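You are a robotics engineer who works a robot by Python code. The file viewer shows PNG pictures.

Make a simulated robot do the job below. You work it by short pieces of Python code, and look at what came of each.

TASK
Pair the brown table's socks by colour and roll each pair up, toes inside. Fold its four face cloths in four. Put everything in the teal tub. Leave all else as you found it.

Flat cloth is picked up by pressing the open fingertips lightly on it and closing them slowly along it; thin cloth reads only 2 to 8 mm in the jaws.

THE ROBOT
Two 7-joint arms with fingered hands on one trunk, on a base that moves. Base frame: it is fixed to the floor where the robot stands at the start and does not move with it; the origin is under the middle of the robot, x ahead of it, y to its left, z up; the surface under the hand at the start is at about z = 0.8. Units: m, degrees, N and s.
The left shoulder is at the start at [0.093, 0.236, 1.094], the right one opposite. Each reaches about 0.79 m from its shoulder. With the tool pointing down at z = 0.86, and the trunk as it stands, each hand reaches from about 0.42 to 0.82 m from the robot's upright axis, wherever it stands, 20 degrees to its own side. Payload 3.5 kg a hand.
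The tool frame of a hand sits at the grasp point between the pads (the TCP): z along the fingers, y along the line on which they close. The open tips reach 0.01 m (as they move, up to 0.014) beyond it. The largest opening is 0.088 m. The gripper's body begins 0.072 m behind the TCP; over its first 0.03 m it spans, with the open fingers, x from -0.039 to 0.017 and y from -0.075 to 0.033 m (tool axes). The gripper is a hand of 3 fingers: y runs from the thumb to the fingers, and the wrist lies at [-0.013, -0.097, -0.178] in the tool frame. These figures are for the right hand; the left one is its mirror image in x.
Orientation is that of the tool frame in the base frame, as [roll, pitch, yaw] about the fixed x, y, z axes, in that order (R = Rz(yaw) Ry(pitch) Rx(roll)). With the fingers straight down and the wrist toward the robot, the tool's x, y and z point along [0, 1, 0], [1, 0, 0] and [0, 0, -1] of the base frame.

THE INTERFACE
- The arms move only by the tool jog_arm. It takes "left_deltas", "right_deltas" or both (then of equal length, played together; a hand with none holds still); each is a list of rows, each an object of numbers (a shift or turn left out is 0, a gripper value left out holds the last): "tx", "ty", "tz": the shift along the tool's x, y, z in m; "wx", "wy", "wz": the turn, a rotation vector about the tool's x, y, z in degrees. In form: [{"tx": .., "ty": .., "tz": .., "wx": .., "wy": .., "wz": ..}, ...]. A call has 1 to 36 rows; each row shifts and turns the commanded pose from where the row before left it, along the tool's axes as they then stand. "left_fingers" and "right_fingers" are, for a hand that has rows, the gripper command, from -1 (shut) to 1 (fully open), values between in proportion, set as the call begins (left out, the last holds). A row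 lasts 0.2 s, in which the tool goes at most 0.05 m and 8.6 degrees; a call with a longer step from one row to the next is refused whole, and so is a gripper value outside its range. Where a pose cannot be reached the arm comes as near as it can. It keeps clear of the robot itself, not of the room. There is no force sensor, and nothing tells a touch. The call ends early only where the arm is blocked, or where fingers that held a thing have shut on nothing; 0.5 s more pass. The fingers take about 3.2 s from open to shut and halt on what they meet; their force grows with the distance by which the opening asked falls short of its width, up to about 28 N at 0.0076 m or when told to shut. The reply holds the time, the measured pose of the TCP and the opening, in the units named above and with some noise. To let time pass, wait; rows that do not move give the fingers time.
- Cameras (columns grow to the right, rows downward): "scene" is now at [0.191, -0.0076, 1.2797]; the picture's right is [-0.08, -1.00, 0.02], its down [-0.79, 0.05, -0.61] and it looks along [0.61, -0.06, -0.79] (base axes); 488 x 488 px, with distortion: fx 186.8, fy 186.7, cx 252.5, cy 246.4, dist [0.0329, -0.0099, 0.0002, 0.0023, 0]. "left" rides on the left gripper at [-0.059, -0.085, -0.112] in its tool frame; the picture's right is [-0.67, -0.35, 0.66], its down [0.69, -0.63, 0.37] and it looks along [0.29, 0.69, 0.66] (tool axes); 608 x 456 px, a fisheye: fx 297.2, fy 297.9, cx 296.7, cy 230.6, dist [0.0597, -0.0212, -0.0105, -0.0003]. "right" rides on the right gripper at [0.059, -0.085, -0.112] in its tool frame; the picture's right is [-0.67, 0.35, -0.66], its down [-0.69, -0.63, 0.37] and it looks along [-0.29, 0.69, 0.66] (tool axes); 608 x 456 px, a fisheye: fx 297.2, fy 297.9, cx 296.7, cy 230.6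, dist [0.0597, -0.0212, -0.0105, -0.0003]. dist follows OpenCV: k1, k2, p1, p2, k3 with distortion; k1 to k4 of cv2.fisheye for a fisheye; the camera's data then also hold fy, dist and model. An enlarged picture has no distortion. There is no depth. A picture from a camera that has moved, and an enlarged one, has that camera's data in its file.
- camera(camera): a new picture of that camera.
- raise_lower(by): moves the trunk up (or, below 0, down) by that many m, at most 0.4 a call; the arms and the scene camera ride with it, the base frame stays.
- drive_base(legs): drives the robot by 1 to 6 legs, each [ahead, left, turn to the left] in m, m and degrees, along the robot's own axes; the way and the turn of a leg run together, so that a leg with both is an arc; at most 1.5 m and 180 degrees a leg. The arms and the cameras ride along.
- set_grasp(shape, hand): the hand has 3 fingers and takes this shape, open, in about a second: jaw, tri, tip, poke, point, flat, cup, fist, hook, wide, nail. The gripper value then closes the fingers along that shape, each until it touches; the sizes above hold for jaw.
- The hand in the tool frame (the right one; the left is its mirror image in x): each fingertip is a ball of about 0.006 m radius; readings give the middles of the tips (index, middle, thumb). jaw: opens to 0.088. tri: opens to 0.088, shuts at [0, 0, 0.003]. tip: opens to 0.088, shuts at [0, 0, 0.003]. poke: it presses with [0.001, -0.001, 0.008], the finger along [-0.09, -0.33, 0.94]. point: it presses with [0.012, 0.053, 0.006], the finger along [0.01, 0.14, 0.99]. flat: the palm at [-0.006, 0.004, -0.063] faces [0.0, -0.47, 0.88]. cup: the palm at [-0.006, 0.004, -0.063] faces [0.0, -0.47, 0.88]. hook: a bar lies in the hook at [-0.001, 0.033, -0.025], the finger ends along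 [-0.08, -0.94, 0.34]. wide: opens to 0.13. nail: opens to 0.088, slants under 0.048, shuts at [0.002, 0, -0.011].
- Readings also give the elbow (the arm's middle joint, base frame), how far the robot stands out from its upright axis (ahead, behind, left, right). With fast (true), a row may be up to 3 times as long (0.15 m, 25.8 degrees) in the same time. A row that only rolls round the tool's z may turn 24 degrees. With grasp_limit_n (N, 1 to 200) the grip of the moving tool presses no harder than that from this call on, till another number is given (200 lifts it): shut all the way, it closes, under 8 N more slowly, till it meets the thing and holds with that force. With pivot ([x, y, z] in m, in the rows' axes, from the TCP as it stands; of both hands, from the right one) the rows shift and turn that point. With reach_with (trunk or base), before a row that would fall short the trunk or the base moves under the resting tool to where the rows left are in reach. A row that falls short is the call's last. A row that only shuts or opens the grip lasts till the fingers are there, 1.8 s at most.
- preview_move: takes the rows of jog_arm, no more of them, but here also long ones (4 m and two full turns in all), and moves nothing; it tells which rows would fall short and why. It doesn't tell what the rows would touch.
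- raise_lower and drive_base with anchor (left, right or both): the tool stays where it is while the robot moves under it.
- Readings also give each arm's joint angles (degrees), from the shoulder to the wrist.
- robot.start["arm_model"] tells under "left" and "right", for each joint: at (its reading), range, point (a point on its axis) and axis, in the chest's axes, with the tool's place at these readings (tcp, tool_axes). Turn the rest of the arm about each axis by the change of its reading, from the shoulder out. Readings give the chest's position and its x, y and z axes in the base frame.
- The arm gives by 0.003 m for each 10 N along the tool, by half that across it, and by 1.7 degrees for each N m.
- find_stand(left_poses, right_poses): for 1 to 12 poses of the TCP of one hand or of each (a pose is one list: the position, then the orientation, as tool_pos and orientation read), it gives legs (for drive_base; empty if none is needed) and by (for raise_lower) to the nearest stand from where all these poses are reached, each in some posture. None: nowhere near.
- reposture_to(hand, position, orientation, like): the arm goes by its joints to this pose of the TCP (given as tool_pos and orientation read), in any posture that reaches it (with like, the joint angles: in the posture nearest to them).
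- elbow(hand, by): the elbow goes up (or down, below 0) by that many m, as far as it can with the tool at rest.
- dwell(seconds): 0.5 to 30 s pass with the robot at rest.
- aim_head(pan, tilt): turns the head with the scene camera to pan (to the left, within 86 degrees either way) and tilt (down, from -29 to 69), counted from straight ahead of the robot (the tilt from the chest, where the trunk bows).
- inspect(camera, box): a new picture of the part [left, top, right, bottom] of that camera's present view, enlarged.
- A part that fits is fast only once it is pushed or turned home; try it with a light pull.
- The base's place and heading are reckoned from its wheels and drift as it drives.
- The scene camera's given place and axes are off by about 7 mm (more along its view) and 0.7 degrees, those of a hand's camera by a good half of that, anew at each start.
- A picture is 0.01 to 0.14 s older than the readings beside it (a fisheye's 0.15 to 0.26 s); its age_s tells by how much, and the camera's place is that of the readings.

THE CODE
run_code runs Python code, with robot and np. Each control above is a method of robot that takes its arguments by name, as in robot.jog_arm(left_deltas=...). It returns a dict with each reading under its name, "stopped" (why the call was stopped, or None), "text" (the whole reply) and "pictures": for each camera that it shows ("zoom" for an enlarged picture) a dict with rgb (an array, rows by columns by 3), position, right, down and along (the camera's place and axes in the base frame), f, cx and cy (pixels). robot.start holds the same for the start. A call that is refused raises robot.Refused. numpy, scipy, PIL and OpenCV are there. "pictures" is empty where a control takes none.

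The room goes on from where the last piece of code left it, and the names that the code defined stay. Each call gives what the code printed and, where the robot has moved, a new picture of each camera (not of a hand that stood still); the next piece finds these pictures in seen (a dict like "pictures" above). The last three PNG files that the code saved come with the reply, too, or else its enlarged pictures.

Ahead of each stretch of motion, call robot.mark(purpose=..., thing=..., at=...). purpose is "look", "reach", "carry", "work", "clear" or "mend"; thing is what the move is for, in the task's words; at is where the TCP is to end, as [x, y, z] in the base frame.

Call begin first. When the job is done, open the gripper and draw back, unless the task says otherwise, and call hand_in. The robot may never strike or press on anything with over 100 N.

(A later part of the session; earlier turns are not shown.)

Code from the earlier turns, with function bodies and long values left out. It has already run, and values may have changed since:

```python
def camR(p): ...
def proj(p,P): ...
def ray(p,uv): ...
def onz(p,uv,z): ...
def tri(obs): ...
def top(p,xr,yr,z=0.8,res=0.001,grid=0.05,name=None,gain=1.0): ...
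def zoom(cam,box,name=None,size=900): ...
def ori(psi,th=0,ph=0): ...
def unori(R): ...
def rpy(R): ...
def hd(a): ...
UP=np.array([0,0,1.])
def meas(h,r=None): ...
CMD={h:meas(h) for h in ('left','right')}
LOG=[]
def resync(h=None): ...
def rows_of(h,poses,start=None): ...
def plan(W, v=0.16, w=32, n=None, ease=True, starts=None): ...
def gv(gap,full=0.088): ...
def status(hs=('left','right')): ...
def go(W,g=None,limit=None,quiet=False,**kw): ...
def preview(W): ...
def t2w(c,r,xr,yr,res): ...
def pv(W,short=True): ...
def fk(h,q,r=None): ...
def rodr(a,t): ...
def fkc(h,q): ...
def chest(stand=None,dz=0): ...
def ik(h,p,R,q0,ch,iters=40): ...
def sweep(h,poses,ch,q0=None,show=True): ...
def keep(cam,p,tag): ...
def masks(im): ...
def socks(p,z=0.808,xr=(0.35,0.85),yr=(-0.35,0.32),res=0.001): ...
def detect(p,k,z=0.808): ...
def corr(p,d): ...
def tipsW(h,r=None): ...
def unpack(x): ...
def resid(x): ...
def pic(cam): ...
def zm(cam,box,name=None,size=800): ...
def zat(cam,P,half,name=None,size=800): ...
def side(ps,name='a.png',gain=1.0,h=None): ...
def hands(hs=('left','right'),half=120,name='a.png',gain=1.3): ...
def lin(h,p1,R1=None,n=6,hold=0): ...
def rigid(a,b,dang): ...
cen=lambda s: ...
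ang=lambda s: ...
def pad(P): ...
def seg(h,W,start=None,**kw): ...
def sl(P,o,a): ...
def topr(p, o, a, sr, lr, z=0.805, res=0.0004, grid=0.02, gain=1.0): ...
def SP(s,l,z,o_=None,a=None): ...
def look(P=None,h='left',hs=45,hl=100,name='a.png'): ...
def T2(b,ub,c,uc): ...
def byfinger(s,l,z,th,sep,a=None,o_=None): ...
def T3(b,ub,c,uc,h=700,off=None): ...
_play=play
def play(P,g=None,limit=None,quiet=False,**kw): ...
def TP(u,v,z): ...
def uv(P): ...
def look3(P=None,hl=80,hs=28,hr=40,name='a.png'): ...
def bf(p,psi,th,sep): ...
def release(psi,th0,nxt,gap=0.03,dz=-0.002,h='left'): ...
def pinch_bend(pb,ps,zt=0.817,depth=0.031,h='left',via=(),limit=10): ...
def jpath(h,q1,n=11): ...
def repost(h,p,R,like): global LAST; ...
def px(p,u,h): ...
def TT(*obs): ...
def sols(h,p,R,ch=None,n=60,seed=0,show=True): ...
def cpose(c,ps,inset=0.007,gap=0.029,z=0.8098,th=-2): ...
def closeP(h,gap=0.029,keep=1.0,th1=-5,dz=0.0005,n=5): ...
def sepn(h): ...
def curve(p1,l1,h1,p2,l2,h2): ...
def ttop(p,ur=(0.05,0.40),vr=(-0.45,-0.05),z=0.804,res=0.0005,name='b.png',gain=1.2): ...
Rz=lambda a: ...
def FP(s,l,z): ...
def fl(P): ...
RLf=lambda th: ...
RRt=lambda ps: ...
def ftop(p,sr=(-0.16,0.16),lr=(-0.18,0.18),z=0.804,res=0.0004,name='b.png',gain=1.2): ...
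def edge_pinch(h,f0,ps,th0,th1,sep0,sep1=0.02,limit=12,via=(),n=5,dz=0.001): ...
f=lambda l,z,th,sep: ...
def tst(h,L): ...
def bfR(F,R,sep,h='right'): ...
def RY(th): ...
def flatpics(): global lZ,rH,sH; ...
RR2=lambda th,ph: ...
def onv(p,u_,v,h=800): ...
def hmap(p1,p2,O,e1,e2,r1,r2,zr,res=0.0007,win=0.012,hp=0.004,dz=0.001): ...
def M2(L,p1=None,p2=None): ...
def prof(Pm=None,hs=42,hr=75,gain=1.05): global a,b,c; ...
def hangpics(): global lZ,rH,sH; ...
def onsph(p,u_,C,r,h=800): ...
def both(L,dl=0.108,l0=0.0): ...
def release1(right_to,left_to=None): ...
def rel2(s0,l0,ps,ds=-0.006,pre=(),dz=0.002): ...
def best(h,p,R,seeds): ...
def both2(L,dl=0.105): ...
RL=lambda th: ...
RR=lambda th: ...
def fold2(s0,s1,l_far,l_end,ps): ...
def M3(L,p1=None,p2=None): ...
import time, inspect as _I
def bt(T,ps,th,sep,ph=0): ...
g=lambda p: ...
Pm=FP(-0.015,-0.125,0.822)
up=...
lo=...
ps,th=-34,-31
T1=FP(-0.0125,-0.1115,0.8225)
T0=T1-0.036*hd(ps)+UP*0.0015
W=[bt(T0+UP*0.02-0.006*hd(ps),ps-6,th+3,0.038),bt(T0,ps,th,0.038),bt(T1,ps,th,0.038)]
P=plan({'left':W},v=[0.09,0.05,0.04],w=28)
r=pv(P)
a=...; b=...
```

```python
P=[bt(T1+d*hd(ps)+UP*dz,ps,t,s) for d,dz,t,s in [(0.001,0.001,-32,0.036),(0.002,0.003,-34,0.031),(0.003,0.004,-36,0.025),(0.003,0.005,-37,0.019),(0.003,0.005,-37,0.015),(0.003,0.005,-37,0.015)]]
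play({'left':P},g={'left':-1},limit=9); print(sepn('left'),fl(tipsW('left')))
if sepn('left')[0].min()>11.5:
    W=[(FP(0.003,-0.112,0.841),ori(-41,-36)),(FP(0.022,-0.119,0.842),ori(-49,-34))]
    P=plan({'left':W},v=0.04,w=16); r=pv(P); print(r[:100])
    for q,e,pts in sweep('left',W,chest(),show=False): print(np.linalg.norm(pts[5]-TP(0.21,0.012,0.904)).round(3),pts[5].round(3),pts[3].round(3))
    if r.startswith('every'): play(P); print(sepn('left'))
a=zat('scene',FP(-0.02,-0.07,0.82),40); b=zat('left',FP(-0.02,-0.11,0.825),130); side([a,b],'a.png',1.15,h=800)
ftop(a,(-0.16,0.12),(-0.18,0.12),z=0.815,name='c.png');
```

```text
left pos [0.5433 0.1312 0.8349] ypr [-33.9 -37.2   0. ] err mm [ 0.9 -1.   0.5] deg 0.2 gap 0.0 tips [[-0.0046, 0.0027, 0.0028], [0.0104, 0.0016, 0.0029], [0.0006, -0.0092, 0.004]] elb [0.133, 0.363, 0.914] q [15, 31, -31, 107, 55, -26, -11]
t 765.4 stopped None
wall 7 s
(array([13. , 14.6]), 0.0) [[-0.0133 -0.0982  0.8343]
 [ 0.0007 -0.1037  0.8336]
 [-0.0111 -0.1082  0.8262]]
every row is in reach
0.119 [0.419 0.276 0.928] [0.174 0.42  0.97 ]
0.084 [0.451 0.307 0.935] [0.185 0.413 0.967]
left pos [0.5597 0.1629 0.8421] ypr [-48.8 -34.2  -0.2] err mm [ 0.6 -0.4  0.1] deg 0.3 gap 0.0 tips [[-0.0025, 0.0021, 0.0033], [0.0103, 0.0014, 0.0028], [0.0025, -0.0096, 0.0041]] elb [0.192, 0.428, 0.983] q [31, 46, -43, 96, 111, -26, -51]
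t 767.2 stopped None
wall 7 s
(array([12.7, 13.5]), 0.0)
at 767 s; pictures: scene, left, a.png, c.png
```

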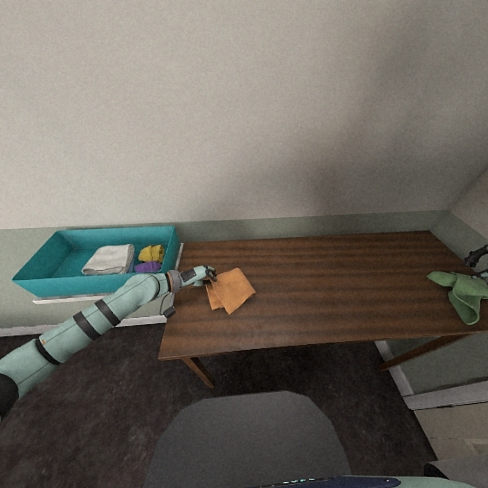

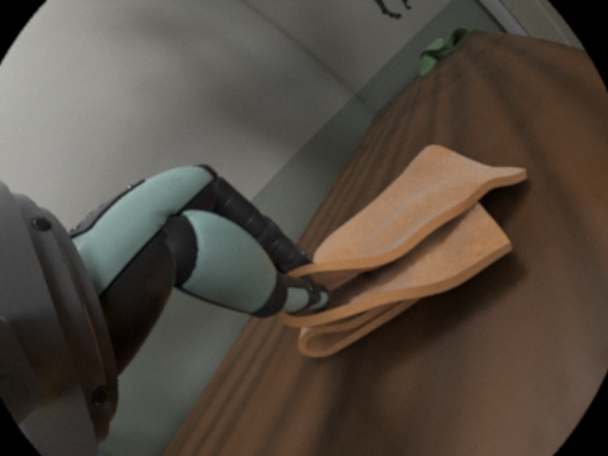

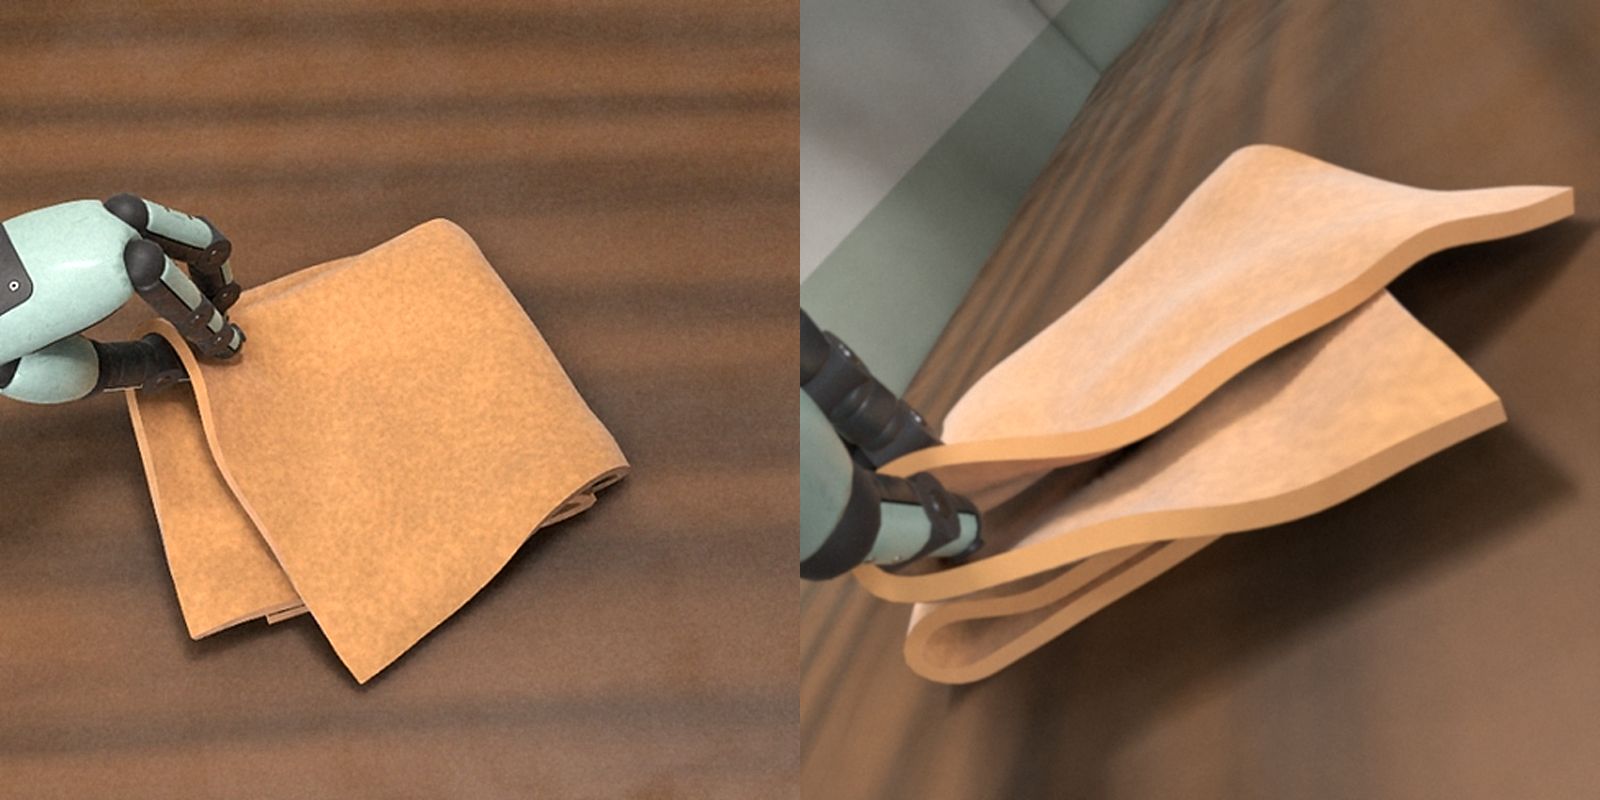

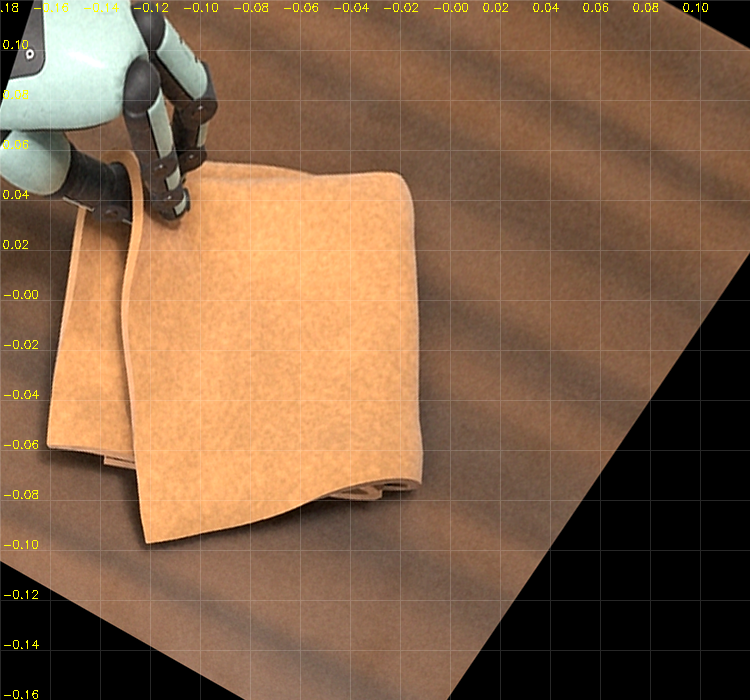

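```python
Tn=tipsW('left')[2]; print(fl(Tn))
ps0=-49
P=[bt(Tn+UP*dz,ps0,-34,s) for dz,s in [(0,0.016),(-0.001,0.021),(-0.002,0.027),(-0.003,0.03)]]
T2=FP(-0.020,-0.1165,0.8255)
P+=seg('left',[bt(FP(-0.002,-0.121,0.828),-42,-33,0.03),bt(T2,-34,-33,0.03)],start=P[-1],v=0.045,w=16)
r=pv({'left':P}); print(r[:100])
if r.startswith('every'):
    play({'left':P},g={'left':gv(0.017)}); print(fl(tipsW('left')))
a=zat('scene',FP(-0.02,-0.07,0.82),40); b=zat('left',FP(-0.02,-0.11,0.825),130); side([a,b],'a.png',1.15,h=800)
ftop(a,(-0.16,0.12),(-0.18,0.12),z=0.815,name='c.png');
```

```text
[[ 0.0244 -0.1241  0.8333]]
every row is in reach
left pos [0.5371 0.1284 0.8371] ypr [-33.7 -33.1  -0.2] err mm [ 0.6 -1.   0.9] deg 0.3 gap 0.0178 tips [[-0.0048, 0.0135, 0.004], [0.0087, 0.0151, 0.0033], [0.0006, -0.0148, 0.0023]] elb [0.141, 0.375, 0.923] q [17, 33, -34, 110, 47, -31, 3]
t 769.7 stopped None
wall 10 s
[[-0.017  -0.0906  0.8411]
 [-0.0039 -0.094   0.8426]
 [-0.0197 -0.1157  0.8271]]
at 770 s; pictures: scene, left, a.png, c.png
```

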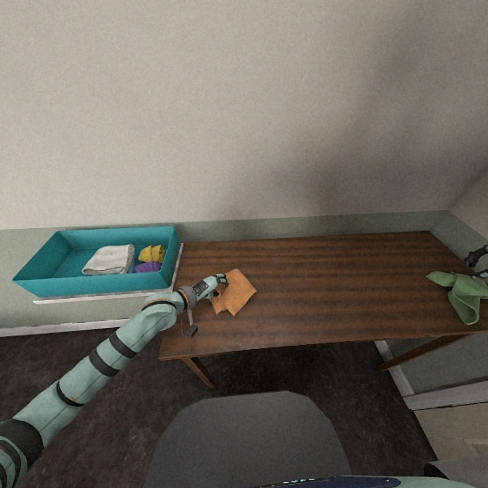

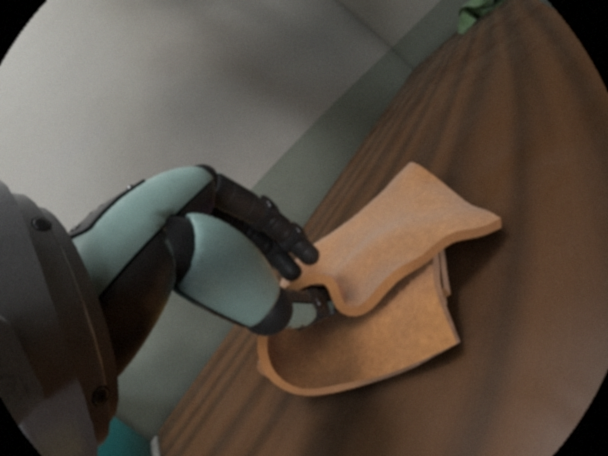

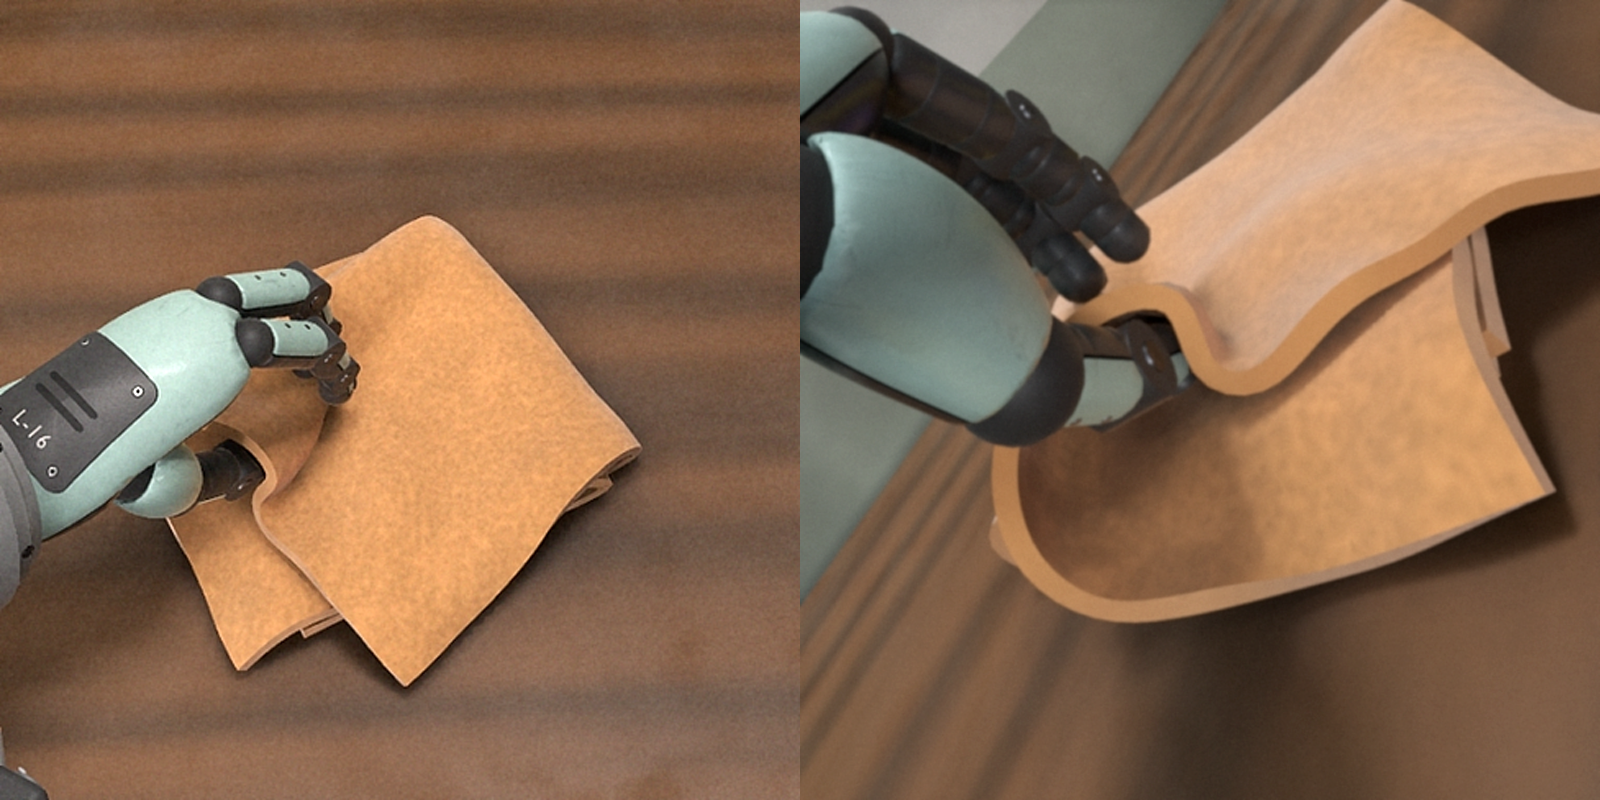

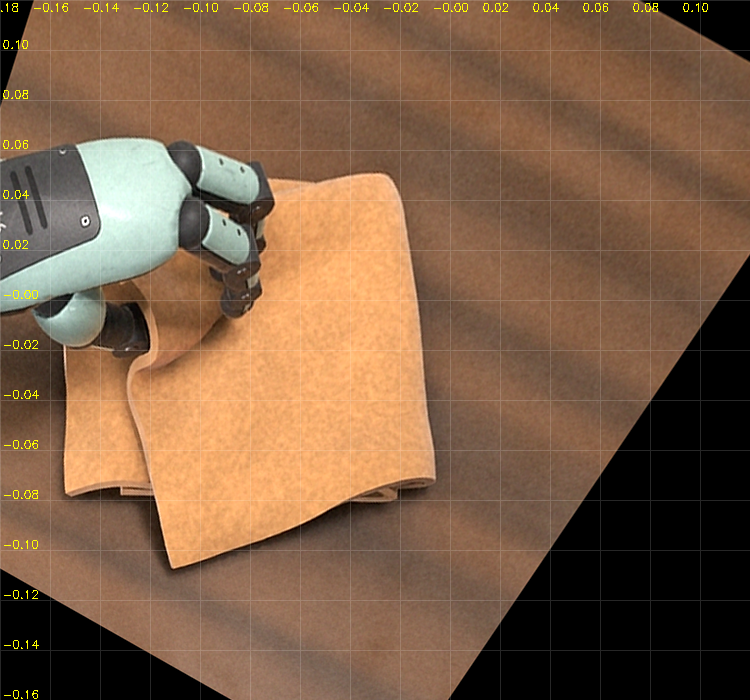

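```python
Tn=tipsW('left')[2]
P=[bt(Tn+d*hd(-34)+UP*dz,-34,t,s) for d,dz,t,s in [(0.001,0.001,-33,0.028),(0.002,0.002,-34,0.023),(0.002,0.003,-35,0.018),(0.002,0.004,-35,0.015),(0.002,0.004,-35,0.015)]]
W=[(FP(-0.004,-0.113,0.848),ori(-37,-31)),(FP(0.02,-0.126,0.852),ori(-43,-26))]
for q,e,pts in sweep('left',W,chest(),show=False): print(np.linalg.norm(pts[5]-TP(0.21,0.012,0.904)).round(3),pts[5].round(3),pts[3].round(3))
play({'left':P},g={'left':-1},limit=9); print(sepn('left'),fl(tipsW('left')))
if sepn('left')[0].min()>11.5:
    P=plan({'left':W},v=0.045,w=16); r=pv(P); print(r[:100])
    if r.startswith('every'): play(P); print(sepn('left'))
a=zat('scene',FP(-0.02,-0.07,0.82),40); b=zat('left',FP(-0.02,-0.11,0.825),130); side([a,b],'a.png',1.15,h=800)
ftop(a,(-0.16,0.12),(-0.18,0.12),z=0.815,name='c.png');
```

```text
0.139 [0.41  0.258 0.95 ] [0.162 0.403 0.95 ]
0.112 [0.441 0.29  0.969] [0.2   0.441 1.006]
left pos [0.5338 0.1305 0.8386] ypr [-33.8 -35.3   0. ] err mm [ 0.3 -1.   0.8] deg 0.4 gap 0.0 tips [[-0.0049, 0.0025, 0.003], [0.0095, 0.0033, 0.0043], [-0.0007, -0.0088, 0.0032]] elb [0.135, 0.378, 0.924] q [16, 34, -34, 110, 47, -27, 1]
t 771.2 stopped None
wall 5 s
(array([12.1, 15.9]), 0.0) [[-0.0215 -0.1035  0.8376]
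 [-0.0074 -0.1067  0.837 ]
 [-0.0204 -0.1134  0.8309]]
every row is in reach
left pos [0.5536 0.1666 0.8521] ypr [-43.1 -26.1   0.1] err mm [ 0.4 -1.   0.1] deg 0.2 gap 0.0 tips [[-0.0061, 0.0008, 0.0031], [0.0091, 0.0035, 0.0035], [-0.0016, -0.0087, 0.0025]] elb [0.197, 0.44, 1.001] q [34, 49, -45, 104, 74, -29, -8]
t 773.0 stopped None
wall 8 s
(array([10.5, 16.3]), 0.0)
at 773 s; pictures: scene, left, a.png, c.png
```

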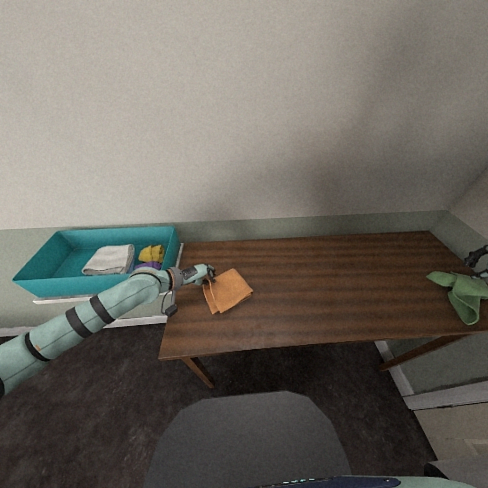

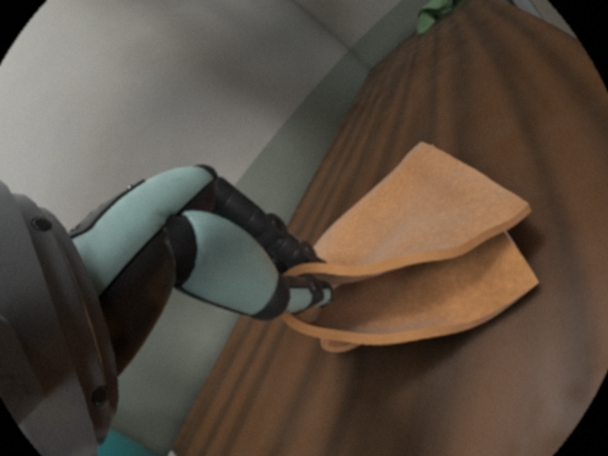

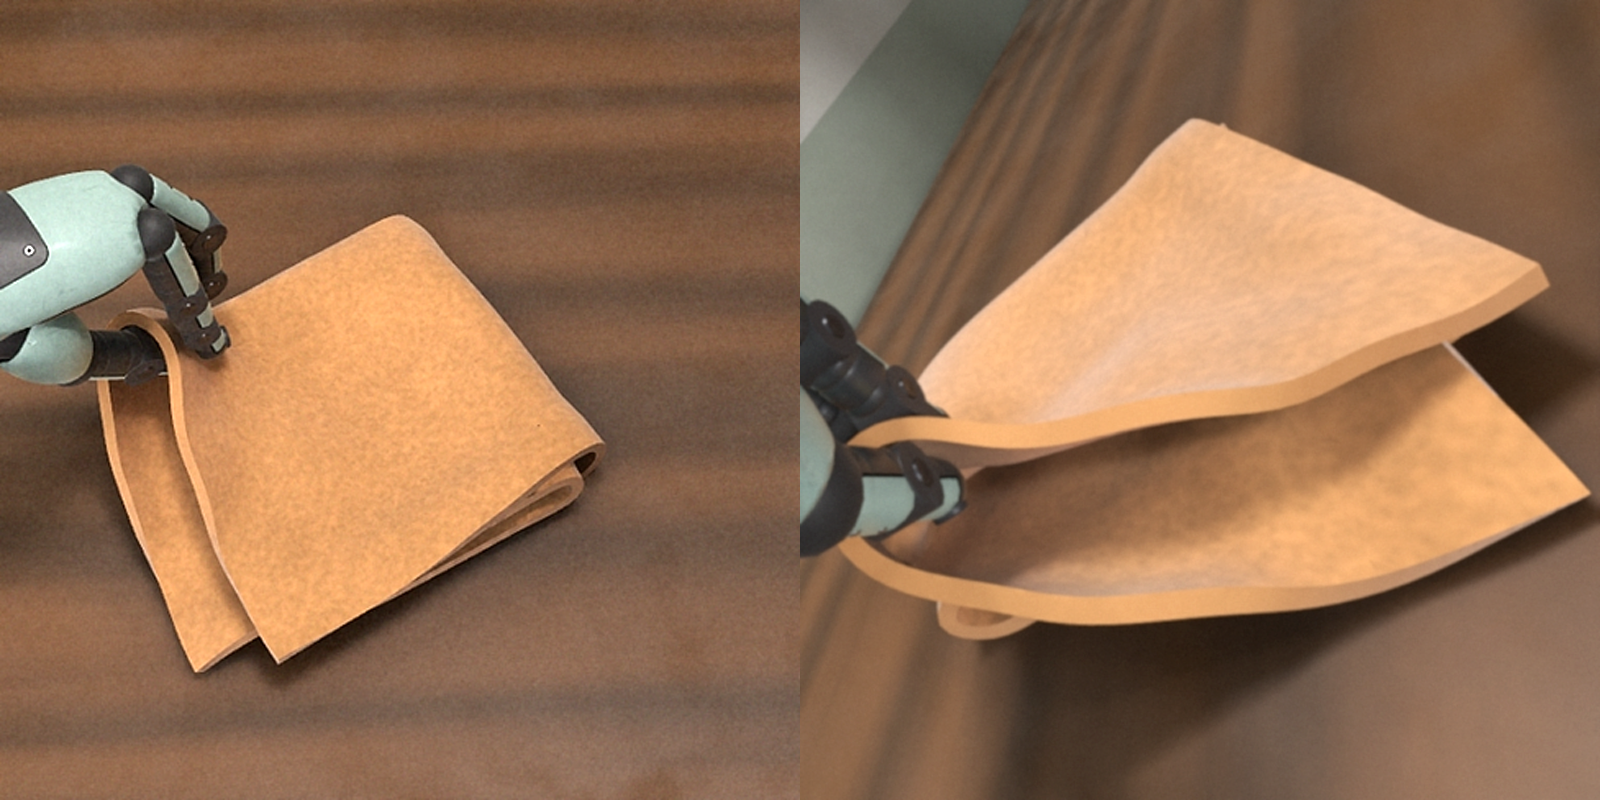

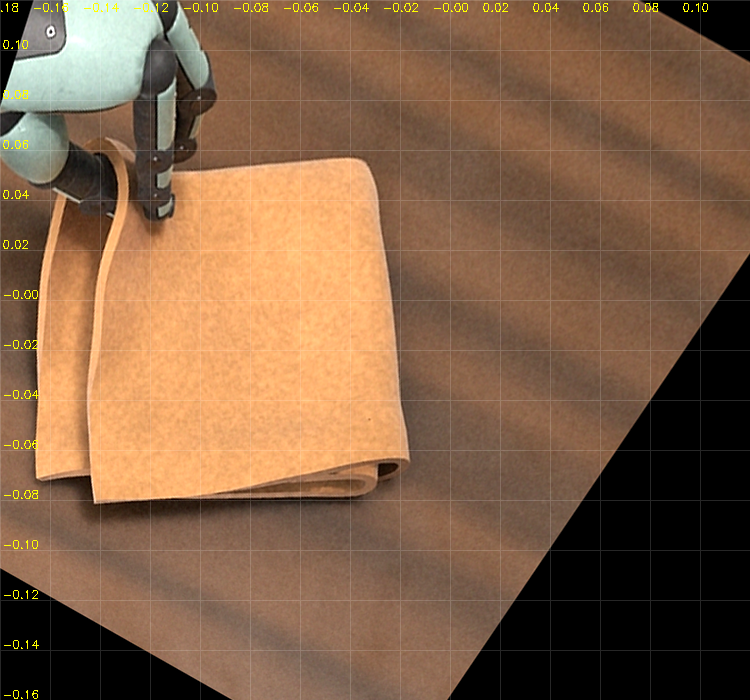

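```python
ps=-44
f=lambda s,l,z,th,sep:bf(FP(s,l,z),ps,th,sep)
print(fl(tipsW('left')))
go({'left':[f(0.021,-0.108,0.8425,-26,0.014)]},v=0.035,quiet=True)
P=[f(0.021,-0.107,0.841,-26,0.017),f(0.021,-0.106,0.840,-26,0.022),f(0.020,-0.106,0.839,-25,0.028),f(0.019,-0.106,0.839,-23,0.034),f(0.018,-0.108,0.840,-22,0.038),f(0.017,-0.114,0.843,-22,0.04)]
P+=seg('left',[f(0.014,-0.132,0.848,-21,0.04),f(0.012,-0.136,0.872,-15,0.04),f(0.005,-0.11,0.90,-4,0.04)],start=P[-1],v=0.07)
for q,e,pts in sweep('left',P[::3],chest(),show=False): print(np.linalg.norm(pts[5]-TP(0.21,0.012,0.904)).round(3),end=' ')
r=pv({'left':P}); print(r[:100])
if r.startswith('every'): play({'left':P},g={'left':gv(0.029)})
a=zat('scene',FP(-0.02,-0.07,0.82),40); b=zat('left',FP(-0.03,-0.09,0.82),150); side([a,b],'a.png',1.15,h=800)
ftop(a,(-0.16,0.12),(-0.18,0.12),z=0.815,name='c.png');
```

```text
[[ 0.014  -0.122   0.8497]
 [ 0.0294 -0.1218  0.8505]
 [ 0.0171 -0.1314  0.846 ]]
0.1 0.104 0.115 0.146 0.185 every row is in reach
left pos [0.5364 0.1595 0.9018] ypr [-43.8  -4.1   0.1] err mm [-0.3 -0.2  0.2] deg 0.2 gap 0.0294 tips [[-0.0051, 0.0212, 0.0036], [0.0092, 0.0208, 0.0033], [0.0001, -0.0223, 0.0012]] elb [0.259, 0.446, 1.063] q [52, 52, -52, 112, 80, -62, 24]
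t 777.5 stopped None
wall 9 s
at 777 s; pictures: scene, left, a.png, c.png
```

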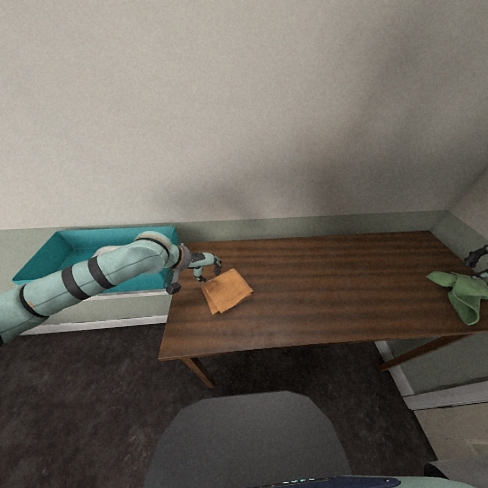

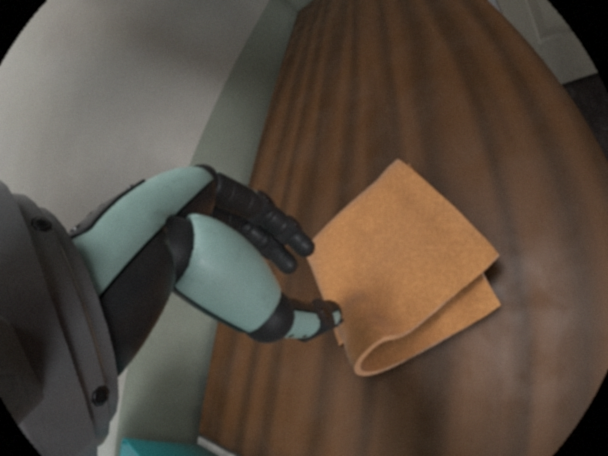

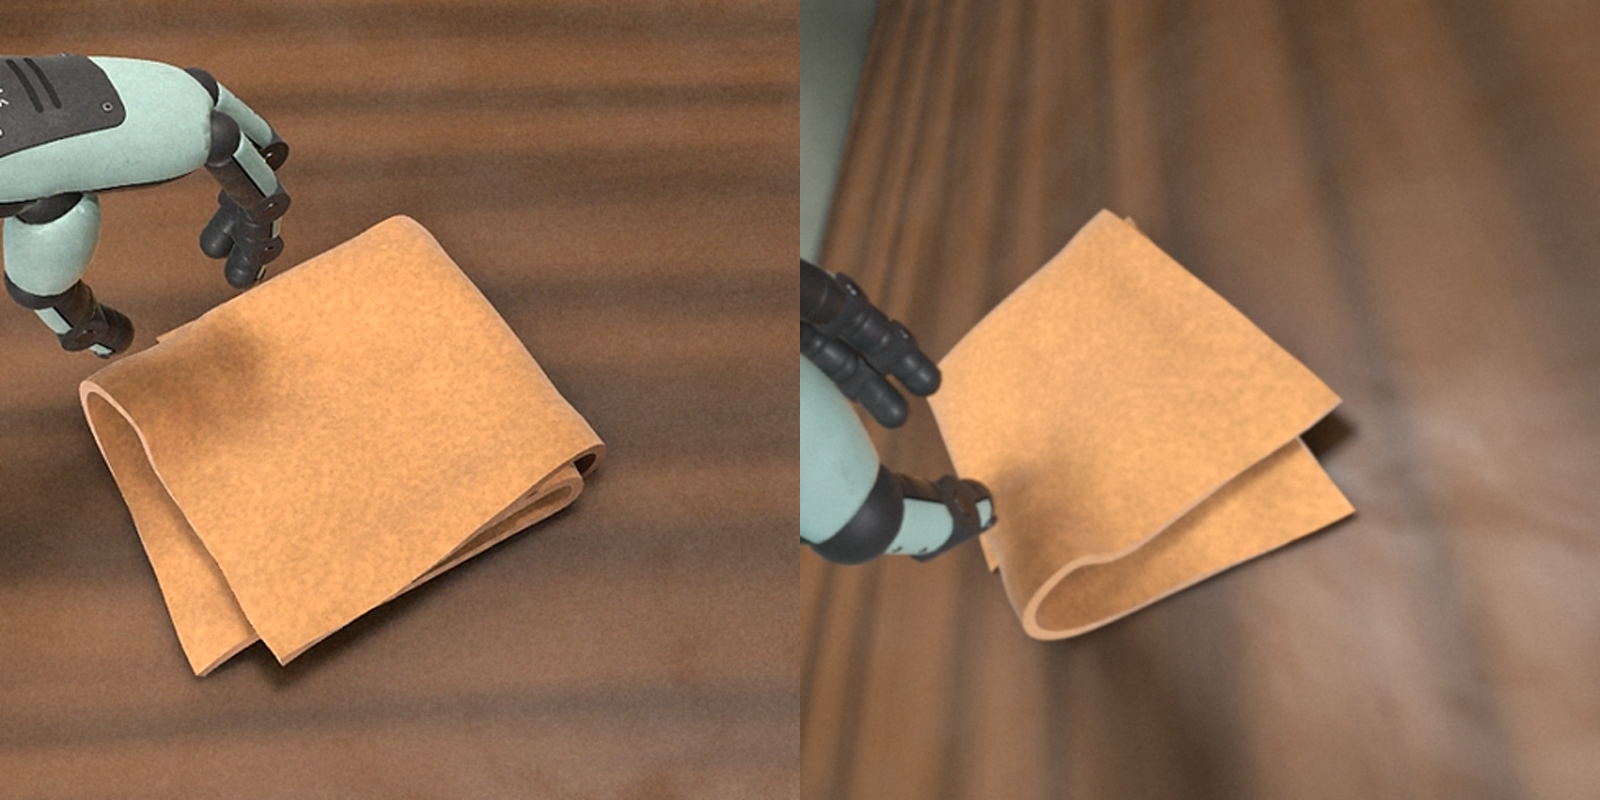

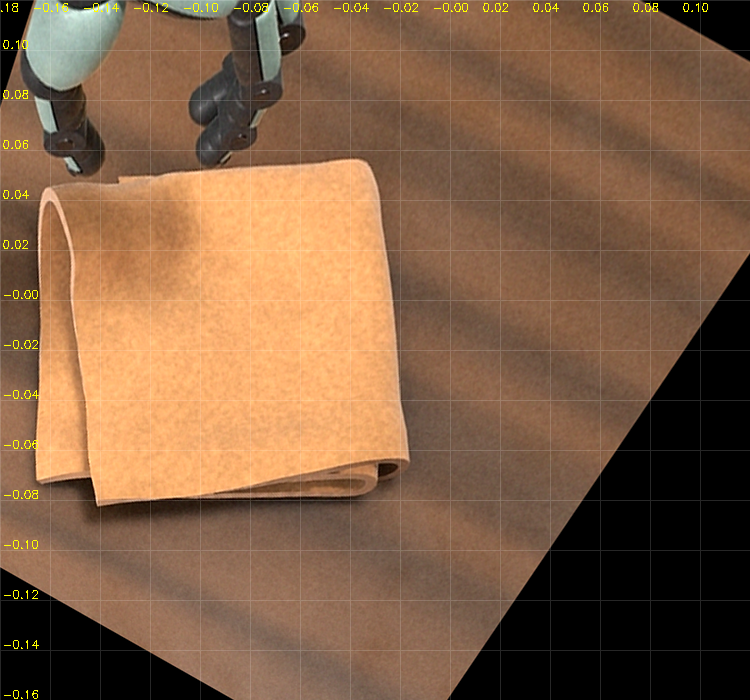

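```python
ps=-47
f0=FP(-0.008,-0.0235,0.807)+0.009*hd(ps)
robot.mark(purpose='reach',thing='orange face cloth',at=[float(x) for x in bf(f0,ps,22,0.043)[0]])
edge_pinch('left',f0,ps,22,31,0.043,sep1=0.027,via=[(FP(-0.005,-0.05,0.878),ori(-46,14))],limit=9,dz=0.002,n=6)
a=zat('scene',FP(-0.02,-0.07,0.82),40); b=zat('left',FP(-0.02,-0.05,0.82),130); side([a,b],'a.png',1.15,h=800)
```

```text
down [ 0.0008 -0.0007  0.0007] [[0.5977, 0.058, 0.8077], [0.6076, 0.069, 0.8077], [0.5737, 0.0914, 0.8257]]
left pos [0.5829 0.0815 0.8192] ypr [-46.9  30.7   0.2] err mm [ 0.6 -0.4  0.7] deg 0.4 gap 0.0 tips [[-0.0061, 0.0038, 0.0041], [0.0093, 0.0044, 0.0042], [-0.0005, -0.0132, 0.0039]] elb [0.383, 0.274, 1.075] q [74, 18, -70, 64, 96, -90, 27]
t 782.0 stopped None
wall 12 s
(array([17.9, 20.1]), 0.0)
at 782 s; pictures: scene, left, a.png
```

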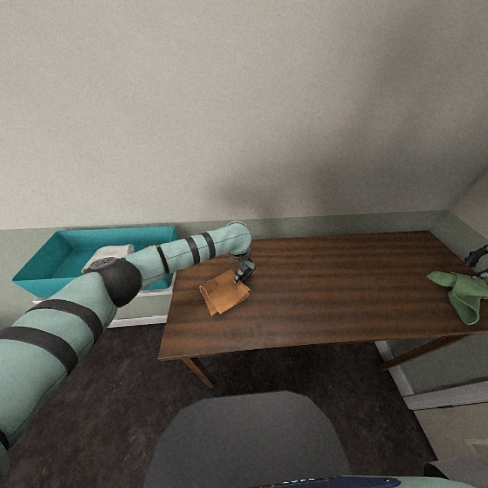

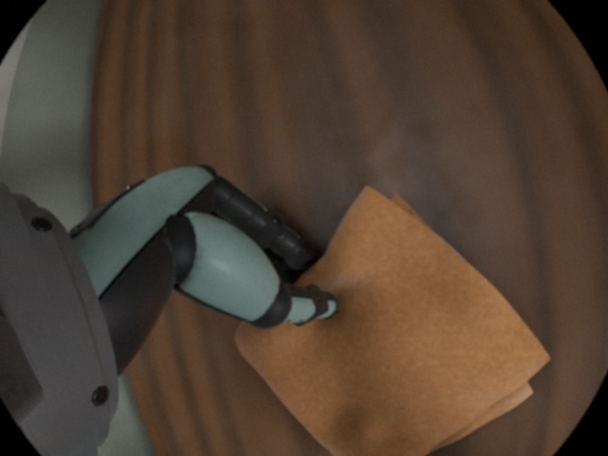

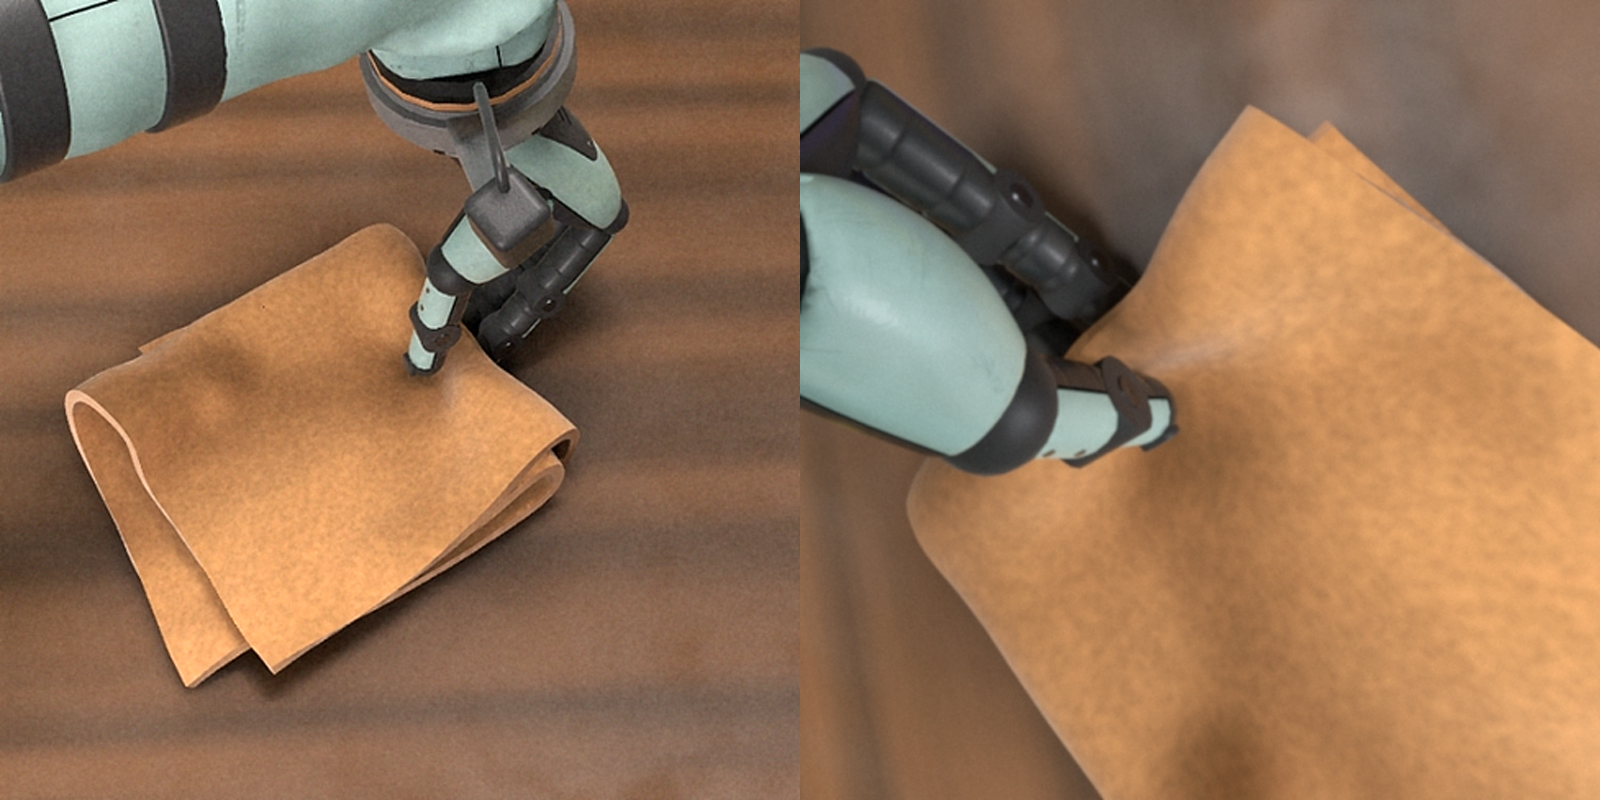

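```python
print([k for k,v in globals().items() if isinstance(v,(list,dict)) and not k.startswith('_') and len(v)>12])
print(fl(tipsW('left')))
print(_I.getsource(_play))
a=zat('scene',FP(-0.035,-0.035,0.82),17); b=zat('left',meas('left')[0],60); side([a,b],'a.png',1.25,h=800)
import os; print(sorted(os.listdir('.'))[:60])
```

```text
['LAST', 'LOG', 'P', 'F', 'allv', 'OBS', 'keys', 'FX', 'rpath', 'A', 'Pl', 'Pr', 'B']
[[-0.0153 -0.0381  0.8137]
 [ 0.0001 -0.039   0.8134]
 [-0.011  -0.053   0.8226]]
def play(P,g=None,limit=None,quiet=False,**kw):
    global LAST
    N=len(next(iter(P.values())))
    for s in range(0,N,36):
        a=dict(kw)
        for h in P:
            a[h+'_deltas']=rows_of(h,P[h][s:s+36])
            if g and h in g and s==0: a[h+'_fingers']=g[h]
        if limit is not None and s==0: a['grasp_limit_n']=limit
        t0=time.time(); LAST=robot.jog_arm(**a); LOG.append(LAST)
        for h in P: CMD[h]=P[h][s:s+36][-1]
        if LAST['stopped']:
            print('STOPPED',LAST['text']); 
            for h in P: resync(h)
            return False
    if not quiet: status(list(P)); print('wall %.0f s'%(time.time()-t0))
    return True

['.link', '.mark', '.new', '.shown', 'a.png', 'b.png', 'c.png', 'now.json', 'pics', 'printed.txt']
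at 782 s; pictures: a.png
```

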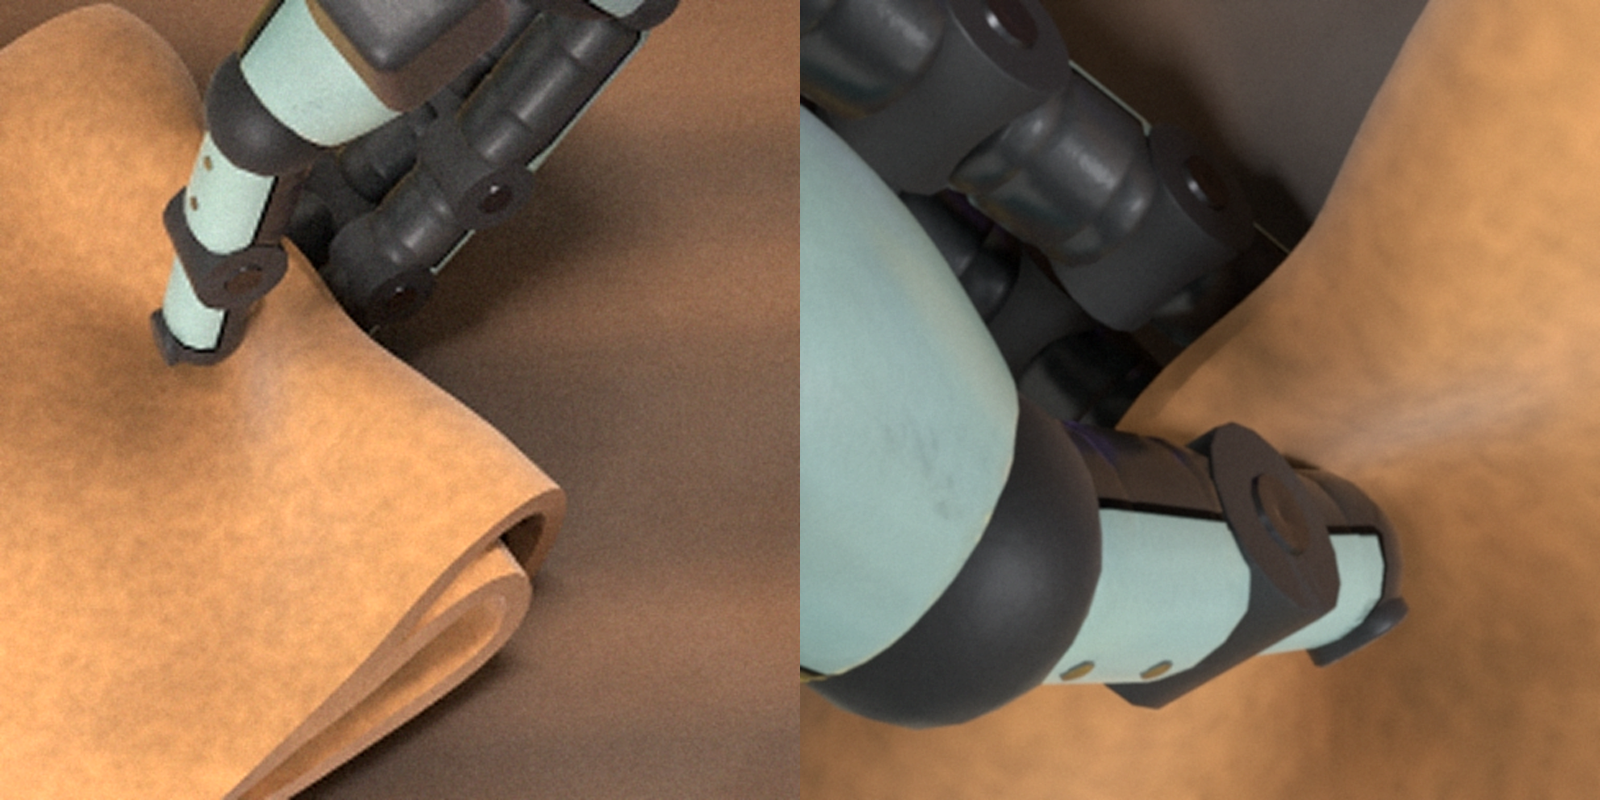

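```python
def sp(r):
    t=np.array(r['left_fingertips']); return (np.linalg.norm(t[:2]-t[2],axis=1)*1000).round(1)
print([k for k in LOG[-1].keys()][:30])
for i,r in enumerate(LOG):
    try:
        p,R=meas('left',r); e=unori(R)
        tm=r.get('time',r.get('clock'))
        if e[1]>17 and tm>330 and sp(r).max()<32: print(i,round(tm),uv(p).round(3),p[2].round(3),e.round(0),sp(r))
    except Exception as ex: print(i,ex); break
```

```text
['stopped', 'text', 'clock', 'left_tool_pos', 'left_orientation', 'left_finger_gap', 'left_shape', 'left_fingertips', 'left_joint angles', 'left_elbow', 'right_tool_pos', 'right_orientation', 'right_finger_gap', 'right_shape', 'right_fingertips', 'right_joint angles', 'right_elbow', "left joints allow a turn about the tool's z of", 'trunk travel left (down, up)', 'robot x, y, heading', 'stands out', 'chest position', 'chest axes', 'head pan, tilt', 'pictures']
121 379 [[ 0.113 -0.254]] 0.828 [-98.  22.   8.] [12.1 13.3]
122 381 [[ 0.107 -0.257]] 0.825 [-98.  24.   8.] [12.1 13.3]
131 406 [[ 0.184 -0.292]] 0.818 [-25.  26.  -0.] [22.6 25.5]
138 436 [[0.293 0.238]] 0.887 [30. 26.  0.] [17.6 19.3]
139 438 [[0.251 0.238]] 0.956 [28. 30.  0.] [17.6 19.3]
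159 506 [[ 0.157 -0.219]] 0.818 [-58.  28.  -0.] [19.6 20.4]
160 509 [[ 0.19  -0.099]] 1.04 [-25.  20.  -0.] [21. 20.]
161 516 [[0.279 0.24 ]] 0.975 [22. 28.  0.] [21.2 18.5]
163 522 [[0.312 0.241]] 0.925 [28. 28.  0.] [18. 19.]
168 536 [[0.29  0.227]] 0.986 [24. 24.  0.] [19.8 20.8]
169 540 [[0.303 0.233]] 0.935 [15. 21. -0.] [19.1 19.4]
170 544 [[0.316 0.234]] 0.931 [15. 21. -0.] [19.1 19.4]
175 563 [[ 0.206 -0.159]] 0.891 [ 6. 19.  0.] [17.7 21. ]
195 643 [[ 0.167 -0.216]] 0.818 [-48.  31.   0.] [19.5 20.1]
196 649 [[0.274 0.233]] 0.984 [16. 24.  0.] [19.1 18.4]
197 653 [[0.311 0.231]] 0.932 [29. 26.  0.] [19.1 18.4]
224 750 [[ 0.137 -0.265]] 0.819 [-100.   32.   -0.] [13.3 15.1]
225 752 [[ 0.144 -0.208]] 0.853 [-124.   34.    0.] [13.1 14.5]
226 754 [[ 0.181 -0.204]] 0.888 [-124.   28.   -0.] [12.7 14.8]
227 756 [[ 0.115 -0.219]] 0.838 [-112.   38.    0.] [13.1 14.3]
228 757 [[ 0.117 -0.229]] 0.83 [-108.   38.    0.] [13.1 14.3]
239 782 [[ 0.211 -0.229]] 0.819 [-47.  31.   0.] [17.9 20.1]
at 782 s; pictures: none, as the robot has not moved
```

```python
robot.mark(purpose='carry',thing='orange face cloth',at=[float(x) for x in TP(0.348,0.232,0.885)])
p0,Ra=CMD['left']
W=[(p0+UP*0.04-0.008*hd(ps),ori(ps,29)),(p0+UP*0.125-0.055*hd(ps),ori(ps+4,25)),(p0+UP*0.175-0.085*hd(ps),ori(ps+12,23))]
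print([uv(w[0]) for w in W])
P=plan({'left':W},v=[0.08,0.11,0.12],w=28); r=pv(P); print(r[:100])
if r.startswith('every'):
    play(P); print(sepn('left'))
    Pm=meas('left')[0]-UP*0.07
    a=zat('scene',Pm,42); b=zat('left',Pm,150); side([a,b],'a.png',1.15,h=800)
```

```text
[array([[ 0.206, -0.221]]), array([[ 0.183, -0.181]]), array([[ 0.168, -0.155]])]
every row is in reach
left pos [0.524  0.1431 0.9938] ypr [-35.   22.9  -0.2] err mm [-0.3 -0.9  0.3] deg 0.2 gap 0.0 tips [[-0.0053, 0.004, 0.0042], [0.0092, 0.0044, 0.0044], [0.0011, -0.0139, 0.0038]] elb [0.346, 0.4, 1.176] q [83, 48, -64, 104, 112, -98, 56]
t 784.6 stopped None
wall 19 s
(array([19., 20.]), 0.0)
at 785 s; pictures: scene, left, a.png
```

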